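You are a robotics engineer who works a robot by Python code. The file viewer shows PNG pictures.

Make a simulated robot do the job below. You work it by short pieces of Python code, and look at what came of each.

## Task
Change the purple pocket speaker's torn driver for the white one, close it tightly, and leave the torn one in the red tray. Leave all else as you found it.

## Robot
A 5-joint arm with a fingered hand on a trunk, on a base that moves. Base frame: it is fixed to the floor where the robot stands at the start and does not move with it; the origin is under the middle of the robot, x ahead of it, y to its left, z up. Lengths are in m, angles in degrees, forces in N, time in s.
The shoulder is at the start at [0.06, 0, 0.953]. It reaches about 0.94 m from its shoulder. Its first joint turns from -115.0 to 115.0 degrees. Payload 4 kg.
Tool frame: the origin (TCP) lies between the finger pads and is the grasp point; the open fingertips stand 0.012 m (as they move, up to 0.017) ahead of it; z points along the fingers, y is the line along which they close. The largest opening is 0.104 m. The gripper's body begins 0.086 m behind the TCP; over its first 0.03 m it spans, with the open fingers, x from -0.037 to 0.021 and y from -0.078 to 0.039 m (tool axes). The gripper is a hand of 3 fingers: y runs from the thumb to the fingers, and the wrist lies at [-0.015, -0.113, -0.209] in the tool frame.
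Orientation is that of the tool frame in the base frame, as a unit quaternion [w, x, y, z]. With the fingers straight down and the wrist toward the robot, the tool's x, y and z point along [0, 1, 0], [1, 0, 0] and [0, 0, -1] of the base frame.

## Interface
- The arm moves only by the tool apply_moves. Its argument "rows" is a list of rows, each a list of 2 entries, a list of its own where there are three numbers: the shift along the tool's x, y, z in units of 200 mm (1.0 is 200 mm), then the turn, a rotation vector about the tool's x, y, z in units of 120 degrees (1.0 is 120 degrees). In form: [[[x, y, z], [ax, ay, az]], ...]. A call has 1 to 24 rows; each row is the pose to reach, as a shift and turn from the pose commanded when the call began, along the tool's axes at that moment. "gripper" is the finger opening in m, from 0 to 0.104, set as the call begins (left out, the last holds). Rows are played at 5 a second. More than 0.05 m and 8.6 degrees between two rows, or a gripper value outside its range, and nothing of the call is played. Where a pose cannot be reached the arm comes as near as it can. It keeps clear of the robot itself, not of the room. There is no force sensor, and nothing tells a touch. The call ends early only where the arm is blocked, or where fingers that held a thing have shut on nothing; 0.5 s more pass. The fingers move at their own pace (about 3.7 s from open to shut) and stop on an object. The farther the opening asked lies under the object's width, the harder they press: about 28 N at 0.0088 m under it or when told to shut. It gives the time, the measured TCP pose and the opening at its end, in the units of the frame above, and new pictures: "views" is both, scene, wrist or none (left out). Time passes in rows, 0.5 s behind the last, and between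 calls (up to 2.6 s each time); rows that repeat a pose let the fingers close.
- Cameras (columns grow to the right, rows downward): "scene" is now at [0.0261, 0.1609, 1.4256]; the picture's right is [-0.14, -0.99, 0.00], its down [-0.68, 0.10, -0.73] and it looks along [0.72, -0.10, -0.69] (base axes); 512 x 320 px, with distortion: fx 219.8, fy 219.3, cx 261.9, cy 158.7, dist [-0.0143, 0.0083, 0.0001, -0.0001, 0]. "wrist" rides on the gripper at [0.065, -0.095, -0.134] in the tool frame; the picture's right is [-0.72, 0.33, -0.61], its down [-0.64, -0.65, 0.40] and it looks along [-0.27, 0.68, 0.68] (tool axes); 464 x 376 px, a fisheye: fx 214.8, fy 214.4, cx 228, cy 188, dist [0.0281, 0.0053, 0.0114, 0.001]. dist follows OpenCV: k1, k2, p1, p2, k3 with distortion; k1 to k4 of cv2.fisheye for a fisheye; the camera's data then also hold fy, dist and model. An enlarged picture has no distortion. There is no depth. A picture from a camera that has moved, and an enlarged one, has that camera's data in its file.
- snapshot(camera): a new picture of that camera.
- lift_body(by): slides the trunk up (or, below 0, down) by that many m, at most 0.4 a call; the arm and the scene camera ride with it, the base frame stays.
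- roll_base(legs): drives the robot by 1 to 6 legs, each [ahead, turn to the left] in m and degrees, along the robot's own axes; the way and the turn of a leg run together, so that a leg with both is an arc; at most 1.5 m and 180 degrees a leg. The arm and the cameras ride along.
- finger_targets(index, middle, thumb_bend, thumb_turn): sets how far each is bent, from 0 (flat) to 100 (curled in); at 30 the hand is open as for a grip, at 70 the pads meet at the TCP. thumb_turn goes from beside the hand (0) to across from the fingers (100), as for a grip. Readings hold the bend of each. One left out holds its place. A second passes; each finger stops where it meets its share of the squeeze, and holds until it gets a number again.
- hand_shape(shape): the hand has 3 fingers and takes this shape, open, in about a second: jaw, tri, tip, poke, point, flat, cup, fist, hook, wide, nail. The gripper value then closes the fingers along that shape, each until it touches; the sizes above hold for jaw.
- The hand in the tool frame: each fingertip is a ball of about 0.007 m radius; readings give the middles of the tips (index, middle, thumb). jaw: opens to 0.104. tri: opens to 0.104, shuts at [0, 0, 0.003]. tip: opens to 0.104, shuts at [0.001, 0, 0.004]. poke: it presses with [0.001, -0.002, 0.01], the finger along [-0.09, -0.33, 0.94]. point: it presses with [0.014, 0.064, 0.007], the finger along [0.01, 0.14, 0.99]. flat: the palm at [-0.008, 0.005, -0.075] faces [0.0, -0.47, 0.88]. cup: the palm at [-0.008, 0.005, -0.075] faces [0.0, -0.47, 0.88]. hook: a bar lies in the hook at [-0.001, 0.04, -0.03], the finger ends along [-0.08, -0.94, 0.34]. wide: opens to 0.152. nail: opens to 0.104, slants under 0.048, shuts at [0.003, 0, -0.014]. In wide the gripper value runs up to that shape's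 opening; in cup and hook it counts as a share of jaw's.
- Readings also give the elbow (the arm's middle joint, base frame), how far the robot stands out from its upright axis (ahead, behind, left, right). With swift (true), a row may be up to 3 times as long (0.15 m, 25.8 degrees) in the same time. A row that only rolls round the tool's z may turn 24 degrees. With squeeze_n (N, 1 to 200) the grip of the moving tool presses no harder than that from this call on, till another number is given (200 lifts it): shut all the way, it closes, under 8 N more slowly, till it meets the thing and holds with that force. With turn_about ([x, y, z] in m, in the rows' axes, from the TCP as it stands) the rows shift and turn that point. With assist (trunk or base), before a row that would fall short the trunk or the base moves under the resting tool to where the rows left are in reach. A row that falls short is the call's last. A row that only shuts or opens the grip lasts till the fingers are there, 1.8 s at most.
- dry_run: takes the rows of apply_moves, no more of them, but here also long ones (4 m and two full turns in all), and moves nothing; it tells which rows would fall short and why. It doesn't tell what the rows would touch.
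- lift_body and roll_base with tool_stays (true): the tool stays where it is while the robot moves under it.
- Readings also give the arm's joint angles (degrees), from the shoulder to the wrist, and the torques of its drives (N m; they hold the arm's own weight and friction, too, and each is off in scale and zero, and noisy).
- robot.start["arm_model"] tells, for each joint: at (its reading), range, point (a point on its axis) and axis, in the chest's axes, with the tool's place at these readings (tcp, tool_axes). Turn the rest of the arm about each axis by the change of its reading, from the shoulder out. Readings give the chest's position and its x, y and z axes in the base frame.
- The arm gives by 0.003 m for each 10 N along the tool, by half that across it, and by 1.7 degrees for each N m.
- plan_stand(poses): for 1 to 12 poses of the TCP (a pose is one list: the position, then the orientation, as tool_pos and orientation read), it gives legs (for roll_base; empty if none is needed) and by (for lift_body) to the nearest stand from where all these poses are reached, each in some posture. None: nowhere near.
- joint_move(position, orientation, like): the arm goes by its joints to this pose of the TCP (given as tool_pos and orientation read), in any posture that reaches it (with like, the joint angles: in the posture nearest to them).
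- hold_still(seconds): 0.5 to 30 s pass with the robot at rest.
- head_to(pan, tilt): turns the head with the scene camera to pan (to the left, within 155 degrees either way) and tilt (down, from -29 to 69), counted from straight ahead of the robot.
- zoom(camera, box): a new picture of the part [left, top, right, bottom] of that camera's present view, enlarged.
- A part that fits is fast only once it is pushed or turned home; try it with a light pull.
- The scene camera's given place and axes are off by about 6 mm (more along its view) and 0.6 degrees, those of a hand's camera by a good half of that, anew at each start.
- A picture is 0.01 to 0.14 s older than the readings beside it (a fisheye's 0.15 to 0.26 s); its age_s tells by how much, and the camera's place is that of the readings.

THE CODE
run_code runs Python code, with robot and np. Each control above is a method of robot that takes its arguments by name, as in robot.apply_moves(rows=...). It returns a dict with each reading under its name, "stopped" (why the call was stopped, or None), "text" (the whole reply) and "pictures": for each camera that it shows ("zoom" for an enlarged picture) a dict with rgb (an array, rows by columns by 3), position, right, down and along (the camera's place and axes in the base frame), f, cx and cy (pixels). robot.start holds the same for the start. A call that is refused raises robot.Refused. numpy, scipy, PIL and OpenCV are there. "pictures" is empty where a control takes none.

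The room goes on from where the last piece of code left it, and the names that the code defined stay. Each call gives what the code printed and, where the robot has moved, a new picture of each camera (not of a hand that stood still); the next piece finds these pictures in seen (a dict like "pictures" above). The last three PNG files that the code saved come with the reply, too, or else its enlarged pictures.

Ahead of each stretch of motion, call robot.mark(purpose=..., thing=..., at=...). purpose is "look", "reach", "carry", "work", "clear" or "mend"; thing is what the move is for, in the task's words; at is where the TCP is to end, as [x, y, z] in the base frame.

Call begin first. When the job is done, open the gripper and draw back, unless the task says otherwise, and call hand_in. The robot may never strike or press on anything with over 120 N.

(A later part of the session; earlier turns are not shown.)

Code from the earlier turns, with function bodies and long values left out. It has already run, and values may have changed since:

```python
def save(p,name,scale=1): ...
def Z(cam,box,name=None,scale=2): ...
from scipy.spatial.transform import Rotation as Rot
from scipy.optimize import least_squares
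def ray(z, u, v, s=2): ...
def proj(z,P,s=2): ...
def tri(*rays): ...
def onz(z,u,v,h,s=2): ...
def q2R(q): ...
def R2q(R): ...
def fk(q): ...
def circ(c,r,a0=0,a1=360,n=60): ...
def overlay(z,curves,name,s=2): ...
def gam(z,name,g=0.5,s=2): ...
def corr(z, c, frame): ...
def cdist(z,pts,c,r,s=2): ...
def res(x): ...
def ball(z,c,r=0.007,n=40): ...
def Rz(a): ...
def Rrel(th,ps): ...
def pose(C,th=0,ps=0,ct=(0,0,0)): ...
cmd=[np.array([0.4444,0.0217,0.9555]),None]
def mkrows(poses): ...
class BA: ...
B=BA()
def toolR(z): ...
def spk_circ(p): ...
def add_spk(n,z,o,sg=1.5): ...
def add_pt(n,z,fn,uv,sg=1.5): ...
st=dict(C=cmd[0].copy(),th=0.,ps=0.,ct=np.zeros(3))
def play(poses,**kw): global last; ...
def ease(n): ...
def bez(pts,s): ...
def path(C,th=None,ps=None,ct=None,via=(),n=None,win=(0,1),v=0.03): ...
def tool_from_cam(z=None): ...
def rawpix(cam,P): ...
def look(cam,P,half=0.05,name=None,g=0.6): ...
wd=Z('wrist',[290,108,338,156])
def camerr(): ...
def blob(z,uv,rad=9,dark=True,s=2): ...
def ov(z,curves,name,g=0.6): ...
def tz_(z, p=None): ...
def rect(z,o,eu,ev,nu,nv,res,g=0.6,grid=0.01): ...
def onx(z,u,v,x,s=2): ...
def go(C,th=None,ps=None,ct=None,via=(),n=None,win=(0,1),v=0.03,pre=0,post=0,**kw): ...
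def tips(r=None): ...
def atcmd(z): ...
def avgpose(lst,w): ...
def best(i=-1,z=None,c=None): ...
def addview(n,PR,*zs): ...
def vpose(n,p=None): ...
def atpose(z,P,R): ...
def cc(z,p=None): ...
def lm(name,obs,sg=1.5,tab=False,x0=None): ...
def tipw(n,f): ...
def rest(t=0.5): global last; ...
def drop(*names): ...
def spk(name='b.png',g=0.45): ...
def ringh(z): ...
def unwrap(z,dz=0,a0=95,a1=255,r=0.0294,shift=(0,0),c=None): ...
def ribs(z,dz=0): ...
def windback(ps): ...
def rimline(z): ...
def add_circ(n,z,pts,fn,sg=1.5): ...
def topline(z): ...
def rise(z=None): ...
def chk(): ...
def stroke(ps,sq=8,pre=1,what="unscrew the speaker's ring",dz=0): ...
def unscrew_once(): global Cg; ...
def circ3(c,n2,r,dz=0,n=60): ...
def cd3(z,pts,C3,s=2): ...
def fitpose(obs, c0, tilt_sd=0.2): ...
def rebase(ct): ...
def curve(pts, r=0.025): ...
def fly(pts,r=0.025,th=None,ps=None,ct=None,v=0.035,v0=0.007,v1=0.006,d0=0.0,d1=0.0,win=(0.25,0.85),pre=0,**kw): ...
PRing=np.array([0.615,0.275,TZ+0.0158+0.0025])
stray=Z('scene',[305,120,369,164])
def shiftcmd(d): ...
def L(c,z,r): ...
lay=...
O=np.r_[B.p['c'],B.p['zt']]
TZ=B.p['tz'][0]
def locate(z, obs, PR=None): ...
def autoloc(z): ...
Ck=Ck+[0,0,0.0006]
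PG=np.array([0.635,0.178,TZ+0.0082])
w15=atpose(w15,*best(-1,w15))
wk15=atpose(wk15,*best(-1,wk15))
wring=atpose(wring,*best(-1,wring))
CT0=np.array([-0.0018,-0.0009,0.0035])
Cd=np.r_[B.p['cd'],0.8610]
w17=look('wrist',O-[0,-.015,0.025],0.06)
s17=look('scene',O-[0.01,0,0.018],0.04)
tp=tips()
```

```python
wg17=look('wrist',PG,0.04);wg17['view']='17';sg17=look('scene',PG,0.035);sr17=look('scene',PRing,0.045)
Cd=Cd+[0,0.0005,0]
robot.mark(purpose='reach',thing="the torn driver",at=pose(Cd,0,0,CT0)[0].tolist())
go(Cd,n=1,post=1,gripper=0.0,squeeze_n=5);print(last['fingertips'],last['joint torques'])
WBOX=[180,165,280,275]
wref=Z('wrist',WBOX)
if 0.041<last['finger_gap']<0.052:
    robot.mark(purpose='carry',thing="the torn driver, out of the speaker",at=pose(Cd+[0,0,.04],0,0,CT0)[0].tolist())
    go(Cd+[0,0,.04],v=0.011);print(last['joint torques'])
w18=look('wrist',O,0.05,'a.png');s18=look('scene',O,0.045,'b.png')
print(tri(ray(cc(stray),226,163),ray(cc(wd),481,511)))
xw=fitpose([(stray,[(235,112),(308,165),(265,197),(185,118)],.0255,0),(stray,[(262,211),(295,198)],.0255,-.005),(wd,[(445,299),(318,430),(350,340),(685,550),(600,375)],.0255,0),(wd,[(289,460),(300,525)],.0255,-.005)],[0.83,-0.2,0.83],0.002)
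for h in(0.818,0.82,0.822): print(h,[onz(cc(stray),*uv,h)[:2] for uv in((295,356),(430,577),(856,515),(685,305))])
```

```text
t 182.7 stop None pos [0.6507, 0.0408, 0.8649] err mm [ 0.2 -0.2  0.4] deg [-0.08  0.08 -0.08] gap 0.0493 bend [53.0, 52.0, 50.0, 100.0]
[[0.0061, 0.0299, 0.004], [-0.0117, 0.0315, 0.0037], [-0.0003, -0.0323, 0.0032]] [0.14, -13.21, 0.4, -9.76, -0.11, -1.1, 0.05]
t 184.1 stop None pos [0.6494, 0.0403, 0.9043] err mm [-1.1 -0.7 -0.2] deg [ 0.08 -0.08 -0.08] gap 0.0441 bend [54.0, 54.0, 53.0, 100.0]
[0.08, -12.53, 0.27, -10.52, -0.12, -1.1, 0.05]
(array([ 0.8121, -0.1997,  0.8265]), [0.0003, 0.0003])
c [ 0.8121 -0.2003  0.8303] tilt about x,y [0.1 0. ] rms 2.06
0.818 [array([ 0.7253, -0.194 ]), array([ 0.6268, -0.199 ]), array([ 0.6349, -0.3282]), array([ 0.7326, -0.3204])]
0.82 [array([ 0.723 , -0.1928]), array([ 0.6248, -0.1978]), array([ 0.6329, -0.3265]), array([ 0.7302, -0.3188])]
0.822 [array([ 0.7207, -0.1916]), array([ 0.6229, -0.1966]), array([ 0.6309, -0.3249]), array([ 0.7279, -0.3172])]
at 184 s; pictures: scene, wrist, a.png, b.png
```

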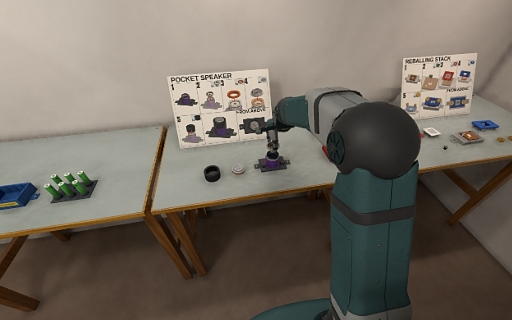

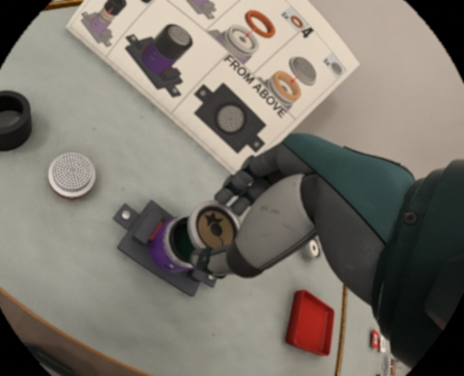

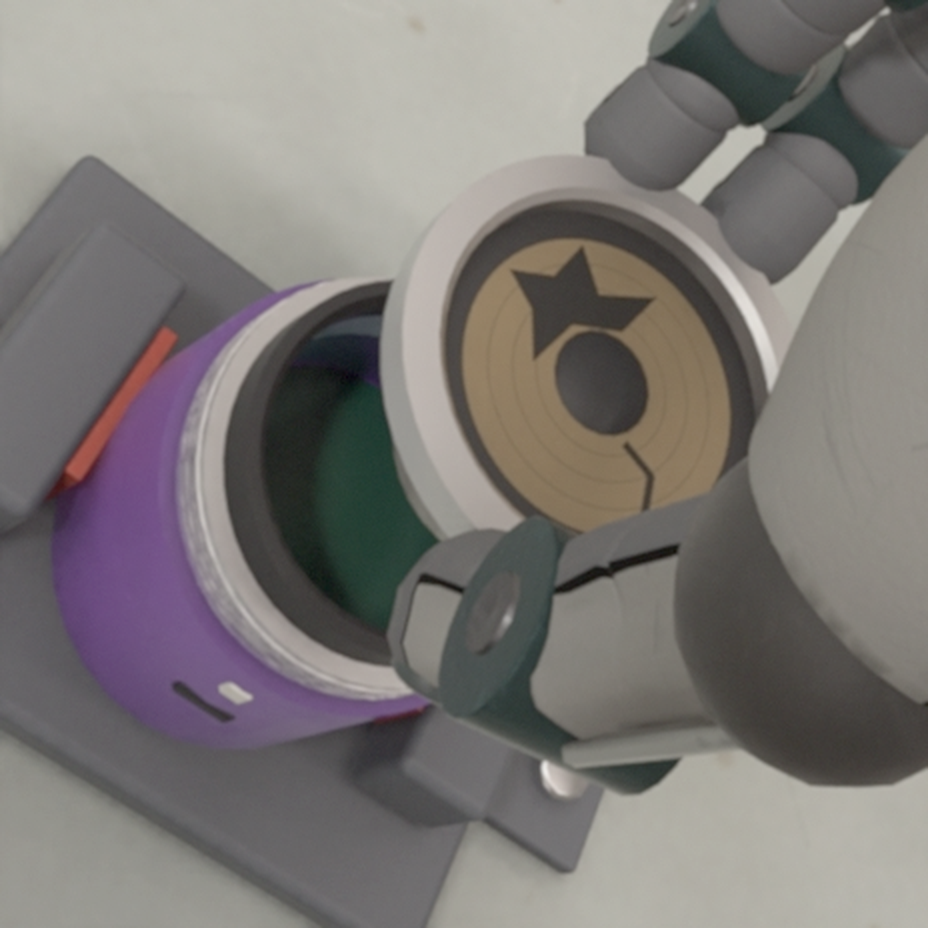

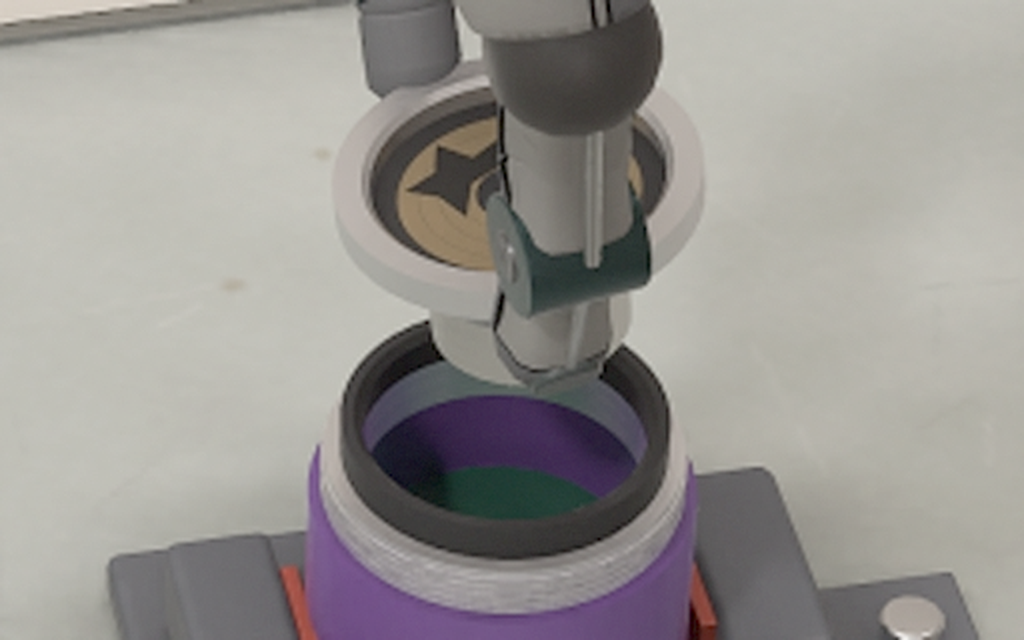

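```python
rest();camerr()
w19=look('wrist',st['C'],0.045);PR=best(-1,w19);w19=atpose(w19,*PR);s19=look('scene',O,0.045)
w18c=atpose(w18,*PR)
xd=fitpose([(s18,[(333,180),(370,105),(470,61),(705,180),(400,271),(480,292),(680,115)],.0255,0),(s18,[(400,298),(480,320),(360,268)],.0255,-.005),
 (w18c,[(560,153),(470,190),(401,330),(430,455),(470,520),(690,200),(780,300)],.0255,0),(w18c,[(381,350),(400,465),(435,535)],.0255,-.005)],st['C'])
tp=np.array([PR[0]+PR[1]@np.array(f) for f in last['fingertips']]);Rt=Rot.from_rotvec([xd[3],xd[4],0]).as_matrix();print((tp-xd[:3])@Rt)
for z,n in((w19,'a.png'),(s19,'b.png')): ov(z,[circ3(xd[:3],xd[3:],.0255),circ3(xd[:3],xd[3:],.0255,-.005),circ3(xd[:3],xd[3:],.014,-.0305)]+[ball(z,t) for t in tp],n)
```

```text
t 184.6 pos [0.6495, 0.0403, 0.904] err mm [-1.  -0.7 -0.5] deg [ 0.08  0.08 -0.08] gap 0.0441 bend [54.0, 54.0, 53.0, 100.0]
cam-cmd mm [-0.77 -0.16 -1.14] deg [-0.06 -0.01  0.04]
c [0.6475 0.039  0.9043] tilt about x,y [-3.6  0.9] rms 1.43
[[ 0.03    0.0088 -0.0036]
 [ 0.0312 -0.0086 -0.0041]
 [-0.028   0.0007 -0.004 ]]
at 185 s; pictures: scene, wrist, a.png, b.png
```

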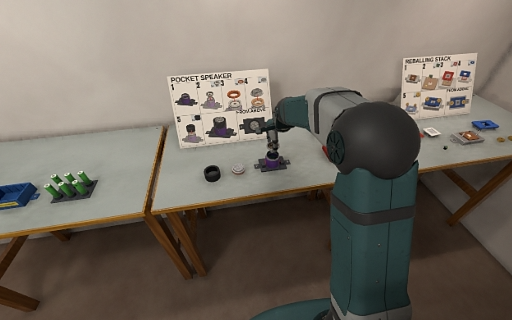

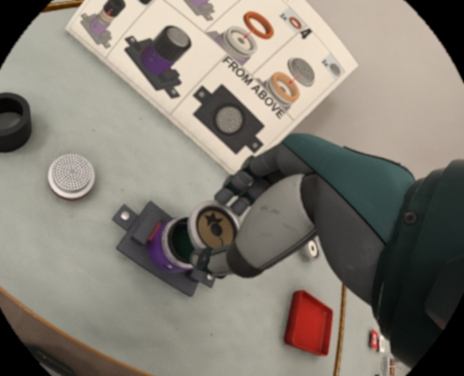

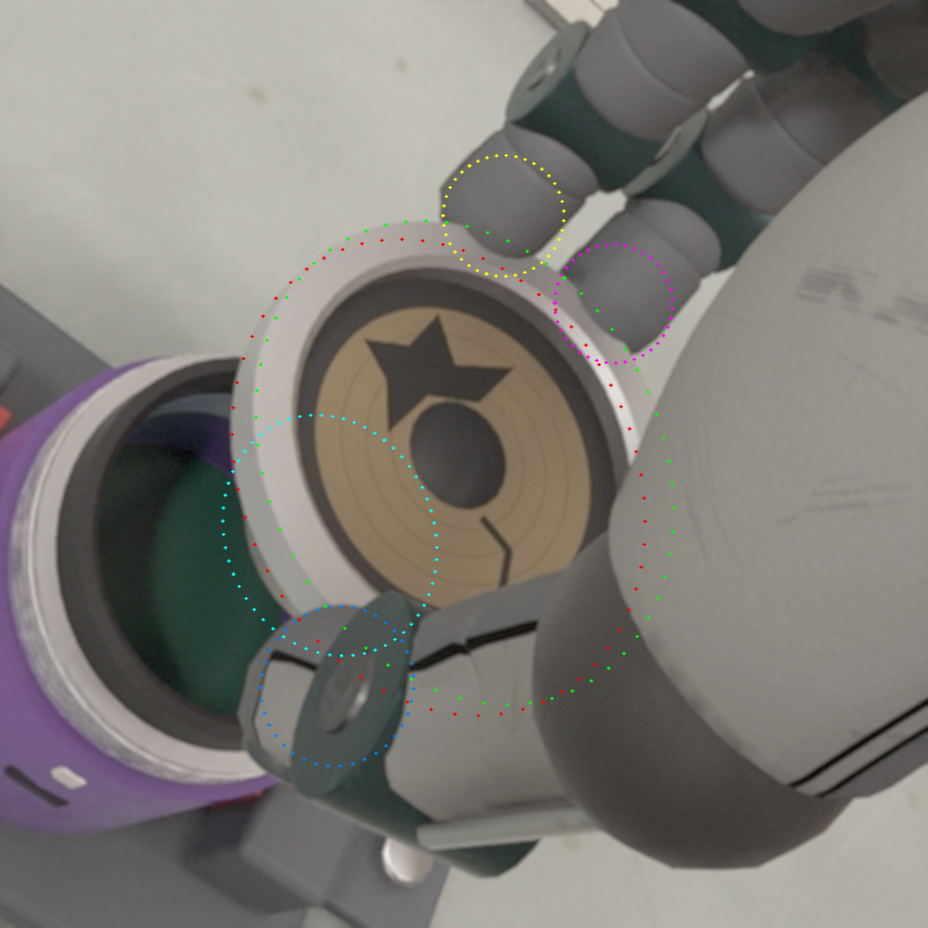

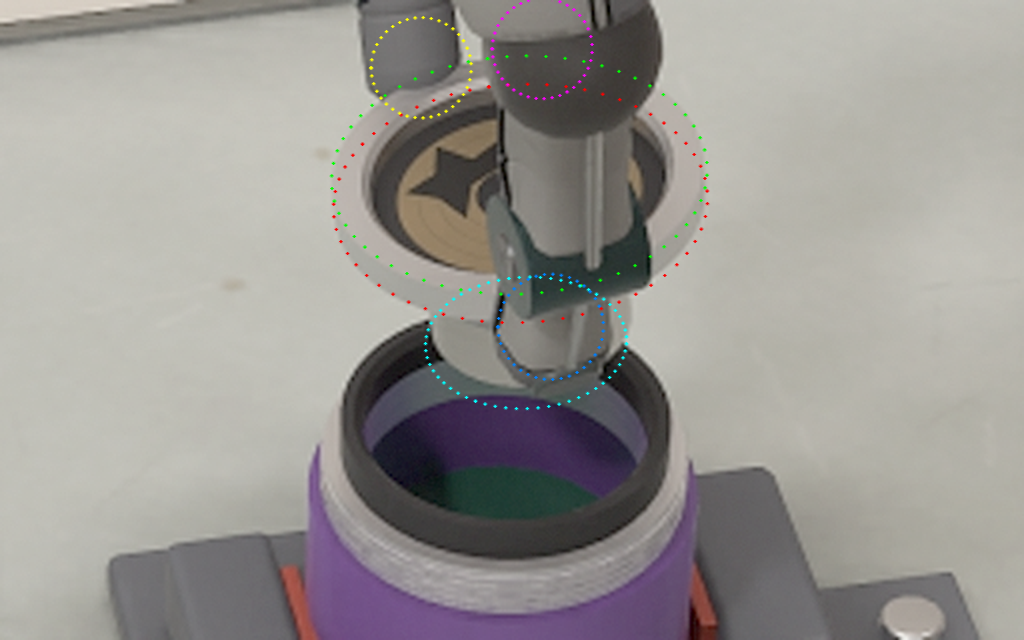

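```python
so=least_squares(lambda x:np.r_[cd3(cc(s18),[(432,330),(450,364),(500,384),(630,335),(610,365)],circ3(xd[:3]+[0,x[2],0],xd[3:],x[0],-x[1],361)),cd3(cc(w18c),[(397,465),(410,503)],circ3(xd[:3]+[0,x[2],0],xd[3:],x[0],-x[1],361))],[.014,.027,0],x_scale=.001);print(so.x,so.fun)
sneck=look('scene',O-[0,0,0.02],0.03)
PT=np.array([0.678,-0.259,TZ+0.003+0.0245])
robot.mark(purpose='carry',thing="the torn driver, to the red tray",at=pose(PT,0,0,CT0)[0].tolist())
fly([np.r_[Cd[:2],0.91],np.r_[PT[:2],0.90],PT+[0,0,.008]],r=[(0.009,0.03),(0.1,0.05)],v=0.035,v1=0.006);rest();camerr();print(last['joint torques'])
w20=look('wrist',PT-[0,0,.01],0.085,'a.png');addview('20',best(-1,w20),w20);s20=look('scene',PT-[0,0,.005],0.06,'b.png')
ww20=look('wrist',xw[:3]-[0,0,.012],0.04,'c.png');ww20['view']='20';sw20=look('scene',xw[:3]-[0,0,.012],0.035)
```

```text
[ 0.014   0.0269 -0.0012] [ 0.7727  2.1927 -0.6911 -0.7714  2.1387 -1.0196 -1.7807]
t 187.6 stop None pos [0.6792, -0.2576, 0.8371] err mm [-0.4  0.1 -1.3] deg [-0.06  0.1   0.36] gap 0.044 bend [54.0, 54.0, 53.0, 100.0]
t 188.1 pos [0.6793, -0.2576, 0.8367] err mm [-0.3  0.1 -1.7] deg [-0.06  0.1   0.36] gap 0.0439 bend [54.0, 54.0, 53.0, 100.0]
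cam-cmd mm [-0.39 -0.02 -1.29] deg [-0.08  0.19  0.14]
[0.23, -16.4, 0.28, -10.42, -0.1, -1.07, 0.04]
at 188 s; pictures: scene, wrist, a.png, b.png, c.png
```

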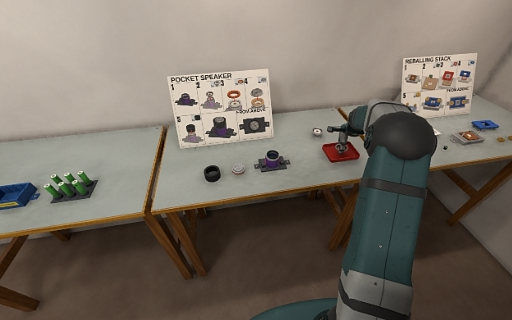

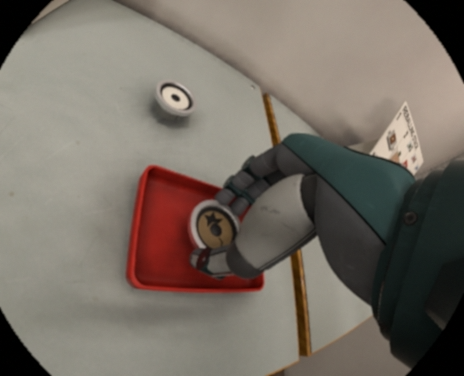

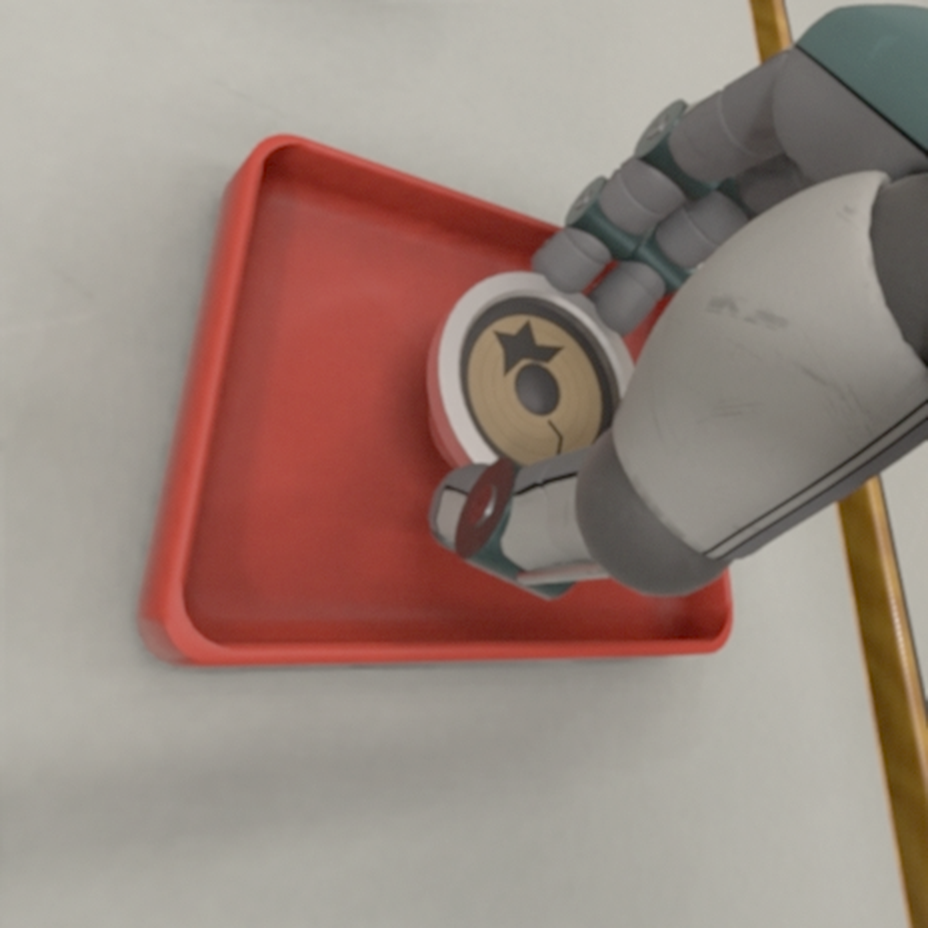

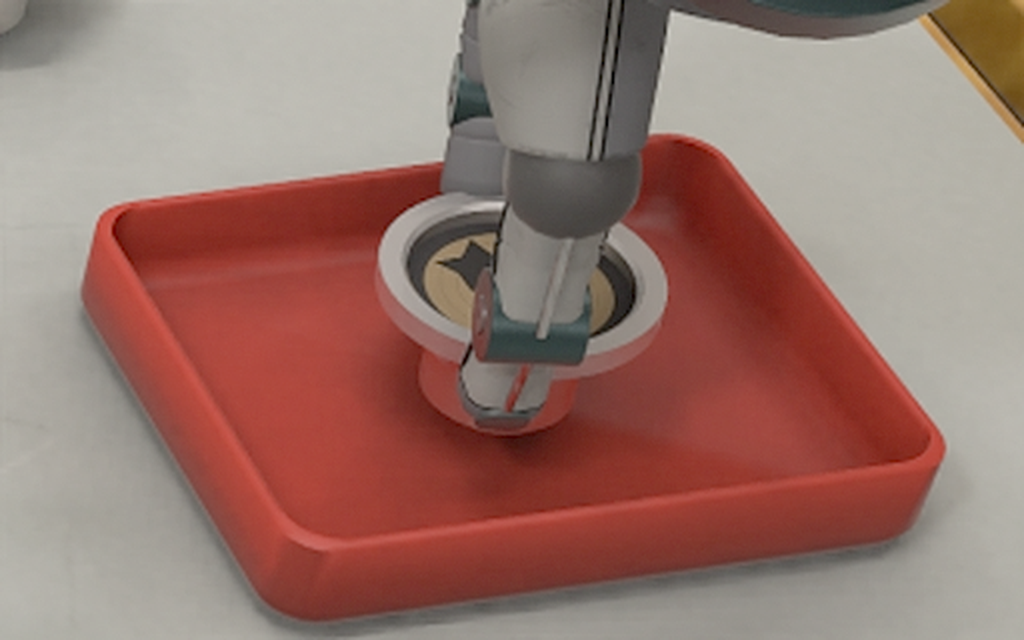

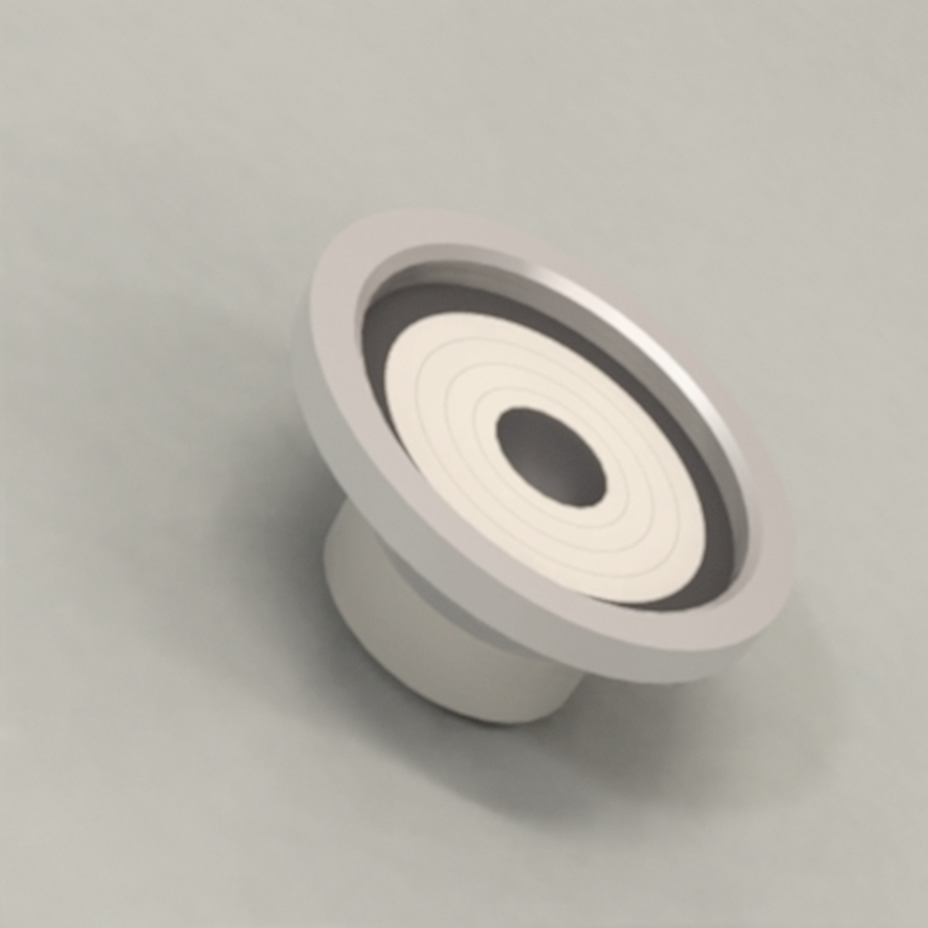

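```python
B.add('wc',[0.8121,-0.2003]);B.add('wh',.028);B.add('wrm',.014)
ftop=lambda p:(np.r_[p['wc'],p['tz']+p['wh']],p['rf'][0]);fbot=lambda p:(np.r_[p['wc'],p['tz']+p['wh']-.005],p['rf'][0]);fmag=lambda p:(np.r_[p['wc'],p['tz']],p['wrm'][0])
wd['view']='2'
add_circ('wt',ww20,[(410,208),(310,305),(345,410),(430,525),(560,615),(690,650),(794,550),(740,420),(600,282)],ftop,2)
add_circ('wb',ww20,[(292,350),(345,492),(430,584),(530,650),(665,684)],fbot,2)
add_circ('wm',ww20,[(324,565),(355,635),(420,696),(510,724)],fmag,2)
add_circ('wts',stray,[(235,112),(308,165),(265,197),(185,118)],ftop,2);add_circ('wtd',wd,[(445,299),(318,430),(350,340),(685,550),(600,375)],ftop,2.5)
import io,contextlib
def solve(show):
    f=io.StringIO()
    with contextlib.redirect_stdout(f): B.solve(show)
    l=f.getvalue().split('\n');print(l[0][:16],l[0][-160:]);print('\n'.join(l[1:]))
solve(['wc','wh','wrm','tz','rf','c','zd1','cw','cs','v20'])
ov(sw20,[circ(*f(B.p)) for f in(ftop,fbot,fmag)],'a.png');gam(look('scene',O-[0,0,0.025],0.033),'b.png',.6)
xt=fitpose([(s20,[(378,255),(440,196),(668,285),(610,350),(420,323),(640,237)],.0255,0),(s20,[(420,347),(600,371),(650,342)],.0255,-.005),(w20,[(515,271),(465,295),(438,365),(450,425),(475,461),(625,345)],.0255,0),(w20,[(427,370),(440,440)],.0255,-.005),(s20,[(419,380),(450,418),(520,435),(570,410)],B.p['wrm'][0],-B.p['wh'][0])],st['C'])
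print(xt[2]-B.p['wh']-B.p['tz'])
```

```text
cost 111.4 326 { ': 1.2, 's11nk': 1.0, 's11d0': 0.4, 's11g0': 0.7, 's11f0': 0.9, 's11f1': 0.6, 's11b0': 1.8, 'g11': 0.8, 'wt': 1.4, 'wb': 0.6, 'wm': 0.5, 'wts': 1.7, 'wtd': 0.6}
wc [ 0.8164 -0.2016] +- [0.001  0.0007]
wh [0.0276] +- [0.0004]
wrm [0.0137] +- [0.0004]
tz [0.8001] +- [0.0009]
rf [0.0255] +- [0.0001]
c [0.6496 0.0387] +- [0.0006 0.0004]
zd1 [0.8637] +- [0.0008]
cw [-0.0029 -0.0008  0.0011 -0.0015 -0.0119  0.0037] +- [0.0004 0.0006 0.0007 0.0017 0.0016 0.0017]
cs [-0.0009  0.0044  0.0001 -0.001  -0.0041  0.0051] +- [0.0015 0.0015 0.0016 0.0018 0.0017 0.0018]
v20 [-0.0001  0.     -0.0003 -0.0014  0.0006  0.0002] +- [0.0004 0.0004 0.0004 0.0021 0.0018 0.0019]

c [ 0.6776 -0.2584  0.8358] tilt about x,y [-3.3  2.7] rms 0.87
[0.008]
at 188 s; pictures: a.png, b.png
```

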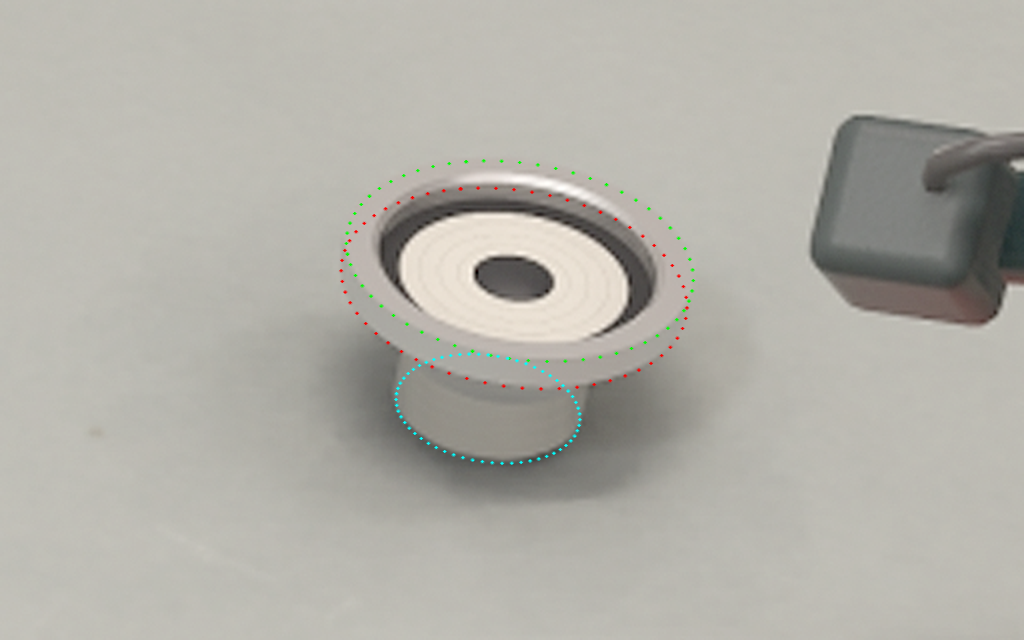

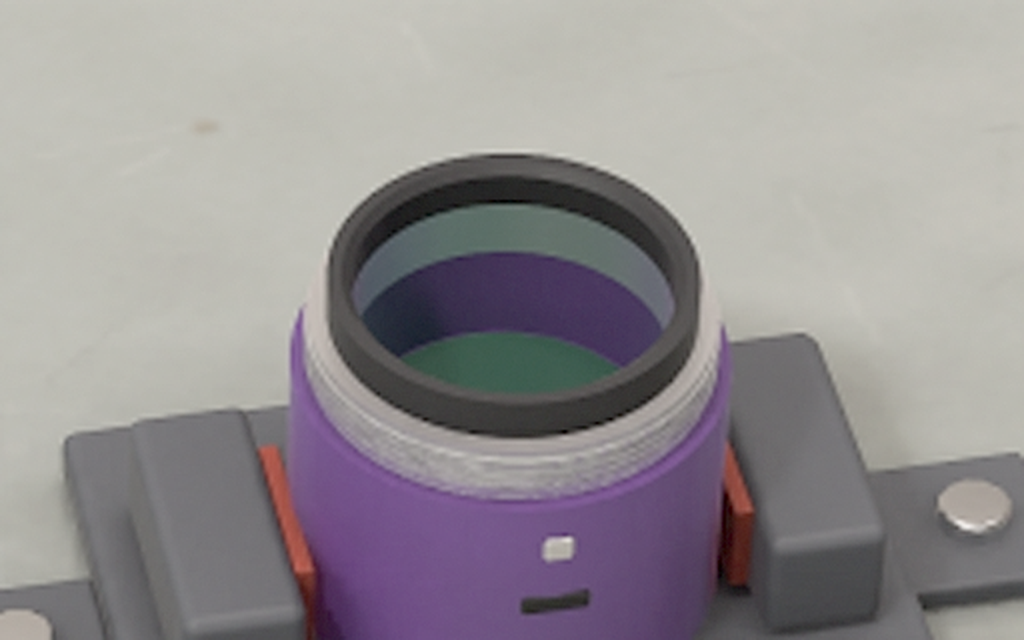

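```python
O=np.r_[B.p['c'],B.p['zt']];TZ=B.p['tz'][0]
Cw=np.r_[B.p['wc'],TZ+B.p['wh'][0]-0.0022]
d=robot.dry_run(rows=mkrows([pose(Cw+[0,0,.035],0,0,CT0),pose(Cw,0,0,CT0)]))['text'];print(d)
robot.mark(purpose='carry',thing="the torn driver, into the red tray",at=pose(st['C']-[0,0,.006],0,0,CT0)[0].tolist())
go(st['C']-[0,0,.006],n=3);print(last['joint torques'])
robot.mark(purpose='clear',thing="the torn driver",at=cmd[0].tolist())
play([tuple(cmd)],gripper=0.066);look('scene',PT-[0,0,.005],0.06,'c.png')
if d.startswith('every row'):
    robot.mark(purpose='reach',thing="the white driver",at=pose(Cw,0,0,CT0)[0].tolist())
    fly([np.r_[PT[:2],0.865],np.r_[Cw[:2],0.865],Cw],r=[(0.025,0.04),(0.04,0.025)],v=0.025,v1=0.005,d1=0.003);rest();camerr()
    w21=look('wrist',Cw,0.055);addview('21',best(-1,w21),w21);s21=look('scene',Cw-[0.01,0,0.006],0.04)
    tp=[tipw('21',f)(B.p) for f in last['fingertips']];print(tp-Cw)
    for z,n in((w21,'a.png'),(s21,'b.png')): ov(z,[circ(*f(B.p)) for f in(ftop,fbot)]+[ball(z,t) for t in tp],n)
```

```text
every row is in reach
fingertips at the last pose, as now bent (base frame): [[0.847, -0.202, 0.825], [0.842, -0.218, 0.825], [0.788, -0.191, 0.826]]
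t 188.9 stop None pos [0.6802, -0.2573, 0.8342] err mm [0.6 0.4 1.8] deg [-0.16  0.03  0.2 ] gap 0.0442 bend [55.0, 54.0, 52.0, 100.0]
[-0.08, -14.32, 0.33, -8.2, -0.11, -0.72, 0.04]
t 190.0 stop None pos [0.6792, -0.2575, 0.8321] err mm [-0.4  0.2 -0.3] deg [-0.06  0.1   0.36] gap 0.066 bend [45.0, 44.0, 45.0, 99.0]
t 192.7 stop None pos [0.8177, -0.2008, 0.8289] err mm [-0.1 -0.7 -0.1] deg [0.11 0.23 0.05] gap 0.0659 bend [45.0, 44.0, 45.0, 99.0]
t 193.2 pos [0.8177, -0.2009, 0.8291] err mm [-0.1 -0.8  0.1] deg [0.09 0.07 0.05] gap 0.0659 bend [45.0, 44.0, 45.0, 99.0]
cam-cmd mm [ 0.71 -1.49 -0.11] deg [-0.05  0.11 -0.07]
[[ 0.0419 -0.0043 -0.0005]
 [ 0.0377 -0.0209 -0.0008]
 [-0.0378  0.0113  0.0013]]
at 193 s; pictures: scene, wrist, c.png, a.png, b.png
```

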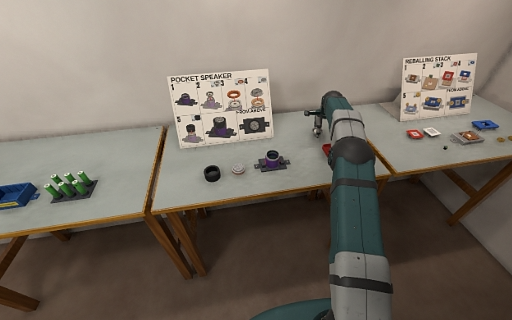

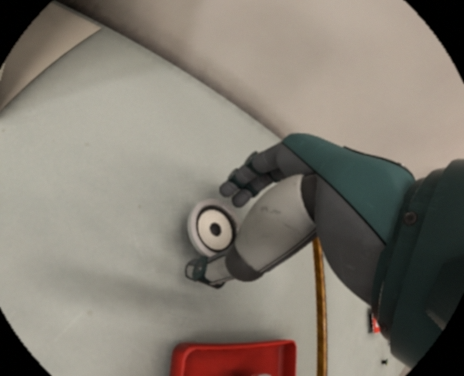

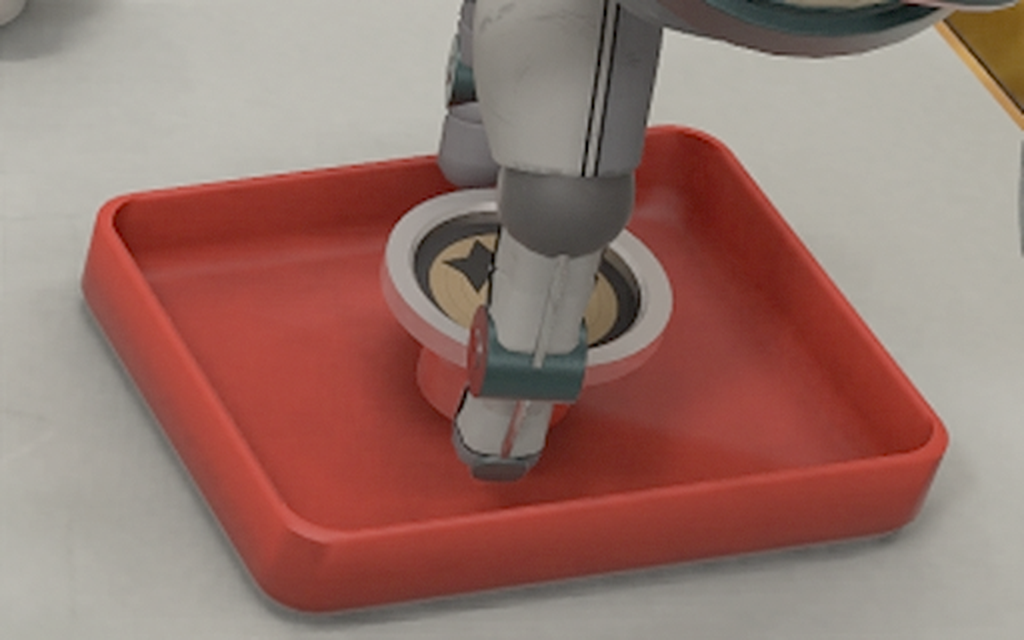

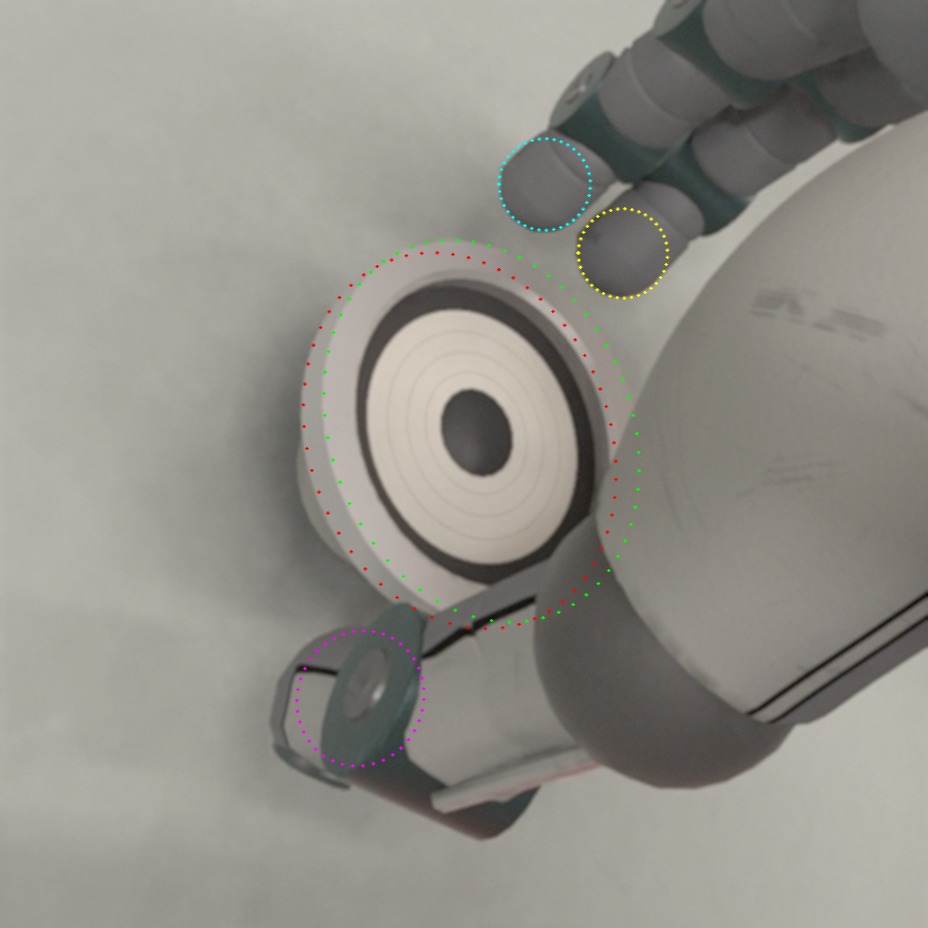

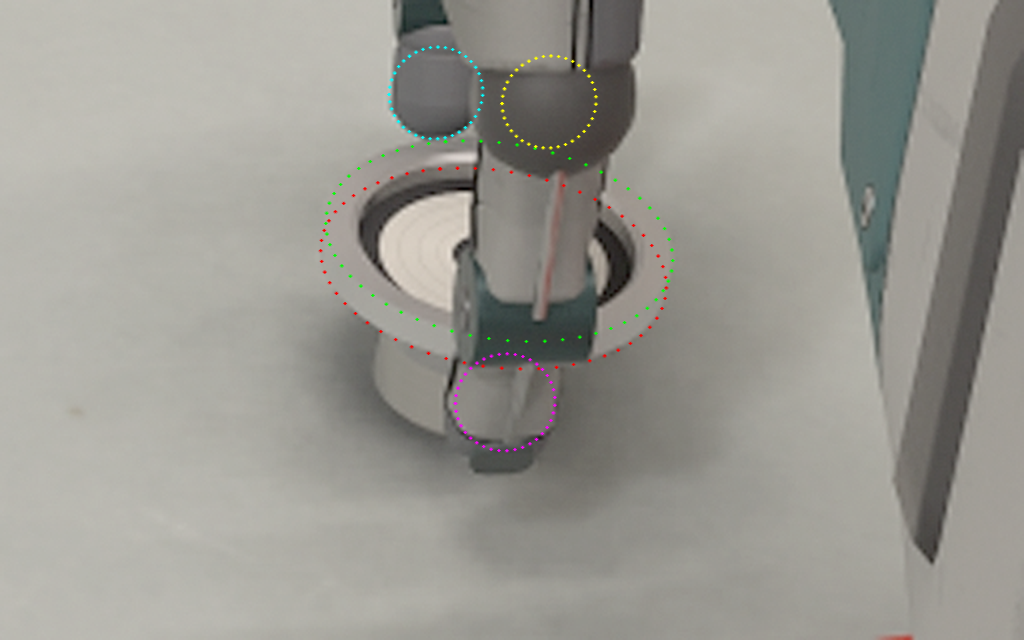

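```python
robot.mark(purpose='reach',thing="the white driver",at=cmd[0].tolist())
play([tuple(cmd)],gripper=0.0,squeeze_n=5);print(last['fingertips'])
look('wrist',Cw,0.05,'c.png')
Cd=np.r_[B.p['c'],B.p['zd1'][0]-0.0022]
if 0.041<last['finger_gap']<0.0475:
    robot.mark(purpose='carry',thing="the white driver, into the speaker",at=pose(Cd,0,0,CT0)[0].tolist())
    fly([np.r_[Cw[:2]+[-0.003,0.001],0.885],np.r_[Cd[:2],0.925],Cd+[0,0,0.028]],r=[(0.045,0.08),(0.1,0.03)],v=0.035,v1=0.006);rest();camerr()
    w22=look('wrist',O-[0,-.005,0.005],0.055,'a.png');addview('22',best(-1,w22),w22);s22=look('scene',O-[0,0,0.004],0.04,'b.png')
```

```text
t 194.7 stop None pos [0.8176, -0.201, 0.8289] err mm [-0.2 -0.9 -0.1] deg [0.11 0.23 0.05] gap 0.045 bend [53.0, 54.0, 52.0, 100.0]
[[0.0064, 0.0286, 0.0045], [-0.0116, 0.0276, 0.0035], [0.0003, -0.0311, 0.0025]]
t 197.9 stop None pos [0.6509, 0.0391, 0.894] err mm [ 0.4 -1.5  1. ] deg [-0.16 -0.    0.12] gap 0.044 bend [53.0, 54.0, 51.0, 100.0]
t 198.4 pos [0.6509, 0.0389, 0.8938] err mm [ 0.4 -1.7  0.8] deg [-0.24 -0.09 -0.04] gap 0.044 bend [53.0, 54.0, 51.0, 100.0]
cam-cmd mm [ 0.08 -0.42 -0.5 ] deg [-0.09  0.01  0.06]
at 198 s; pictures: scene, wrist, c.png, a.png, b.png
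```

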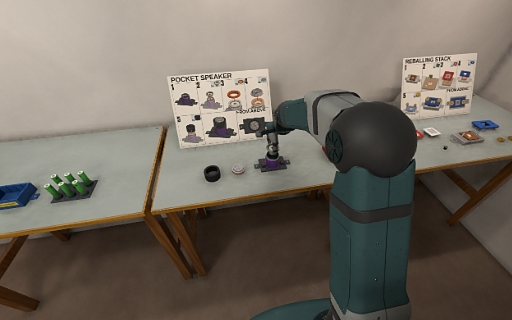

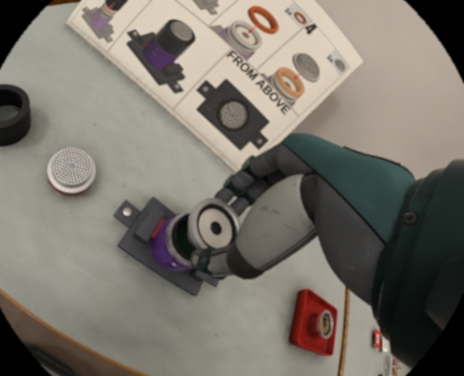

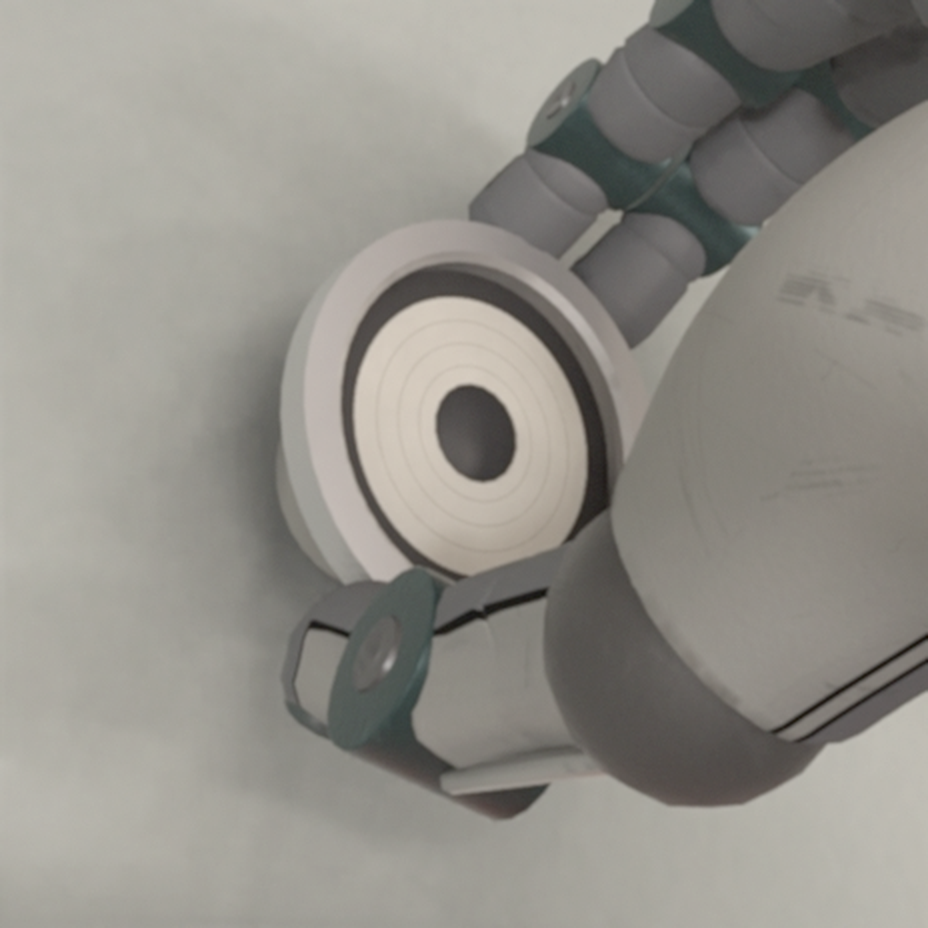

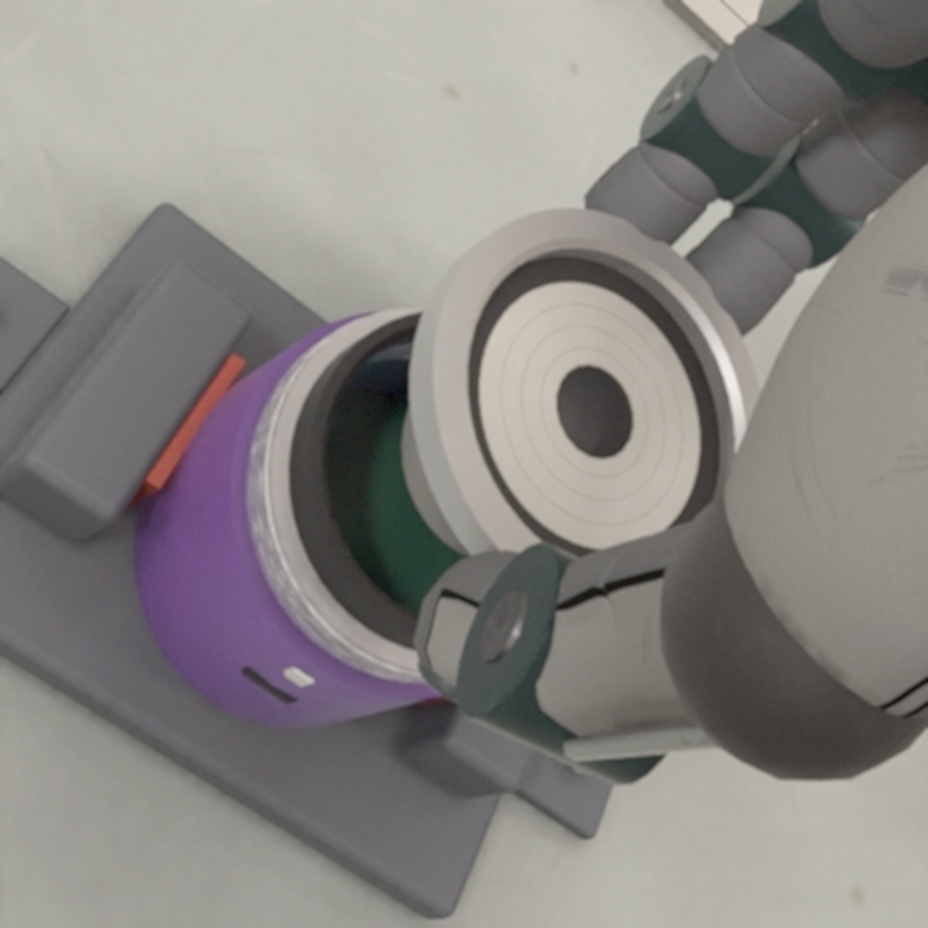

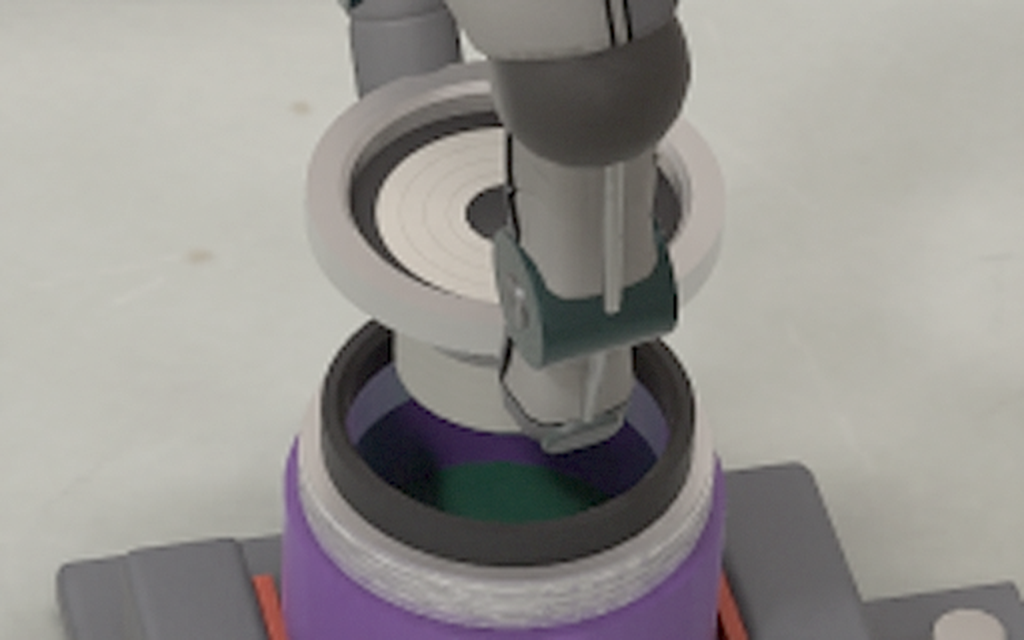

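```python
lm('sp5',[(w22,(451,92))],2,True);lm('sp3',[(w22,(574,68))],2.5,True)
add_circ('22th',w22,[(247,490),(262,415),(290,368),(270,590),(330,657),(400,680)],lay['th0'],2)
add_spk('22pb',w22,dict(pb=[(135,555),(160,640),(220,705),(290,727)]),2)
solve(['c','zd1','v22'])
xd=fitpose([(s22,[(306,195),(360,97),(470,62),(724,200),(400,304),(480,321),(690,125)],.0255,0),(s22,[(400,333),(480,352),(350,300),(700,295)],.0255,-.005),(s22,[(393,360),(420,408),(490,431)],.0137,-.0276),
 (w22,[(570,208),(480,245),(433,380),(455,480),(500,548),(700,265),(750,350)],.0255,0),(w22,[(409,390),(430,490),(465,550)],.0255,-.005),(w22,[(402,450),(420,515),(450,547)],.0137,-.0276)],st['C'])
P,R=vpose('22');print('in hand',R.T@(xd[:3]-P),'at grasp',vpose('21')[1].T@(np.r_[B.p['wc'],B.p['tz']+B.p['wh']]-vpose('21')[0]),'off',xd[:3]-np.r_[B.p['c'],B.p['zd1']],P-cmd[0])
for z,n in((w22,'a.png'),(s22,'b.png')): ov(z,[circ3(xd[:3],xd[3:],.0255),circ3(xd[:3],xd[3:],.0137,-.0276),circ(*lay['th0'](B.p)),circ(np.r_[B.p['c'],B.p['zd0']],.0235),circ(np.r_[B.p['c'],B.p['zd0']],.0205)],n)
```

```text
cost 114.7 352 { f0': 0.9, 's11f1': 0.6, 's11b0': 1.9, 'g11': 0.8, 'wt': 1.4, 'wb': 0.6, 'wm': 0.5, 'wts': 1.7, 'wtd': 0.6, 'sp522': 0.4, 'sp322': 0.1, '22th': 0.9, '22pb': 0.4}
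c [0.6497 0.0387] +- [0.0006 0.0004]
zd1 [0.8636] +- [0.0008]
v22 [-0.0001  0.      0.0001 -0.0001 -0.0005 -0.0004] +- [0.0003 0.0002 0.0004 0.0019 0.0018 0.0018]

c [0.6488 0.0393 0.894 ] tilt about x,y [0.9 0.4] rms 1.27
in hand [-0.0007 -0.0018 -0.0008] at grasp [-0.0013 -0.0012  0.0013] off [-0.0009  0.0006  0.0304] [ 0.     -0.0005  0.0002]
at 198 s; pictures: a.png, b.png
```

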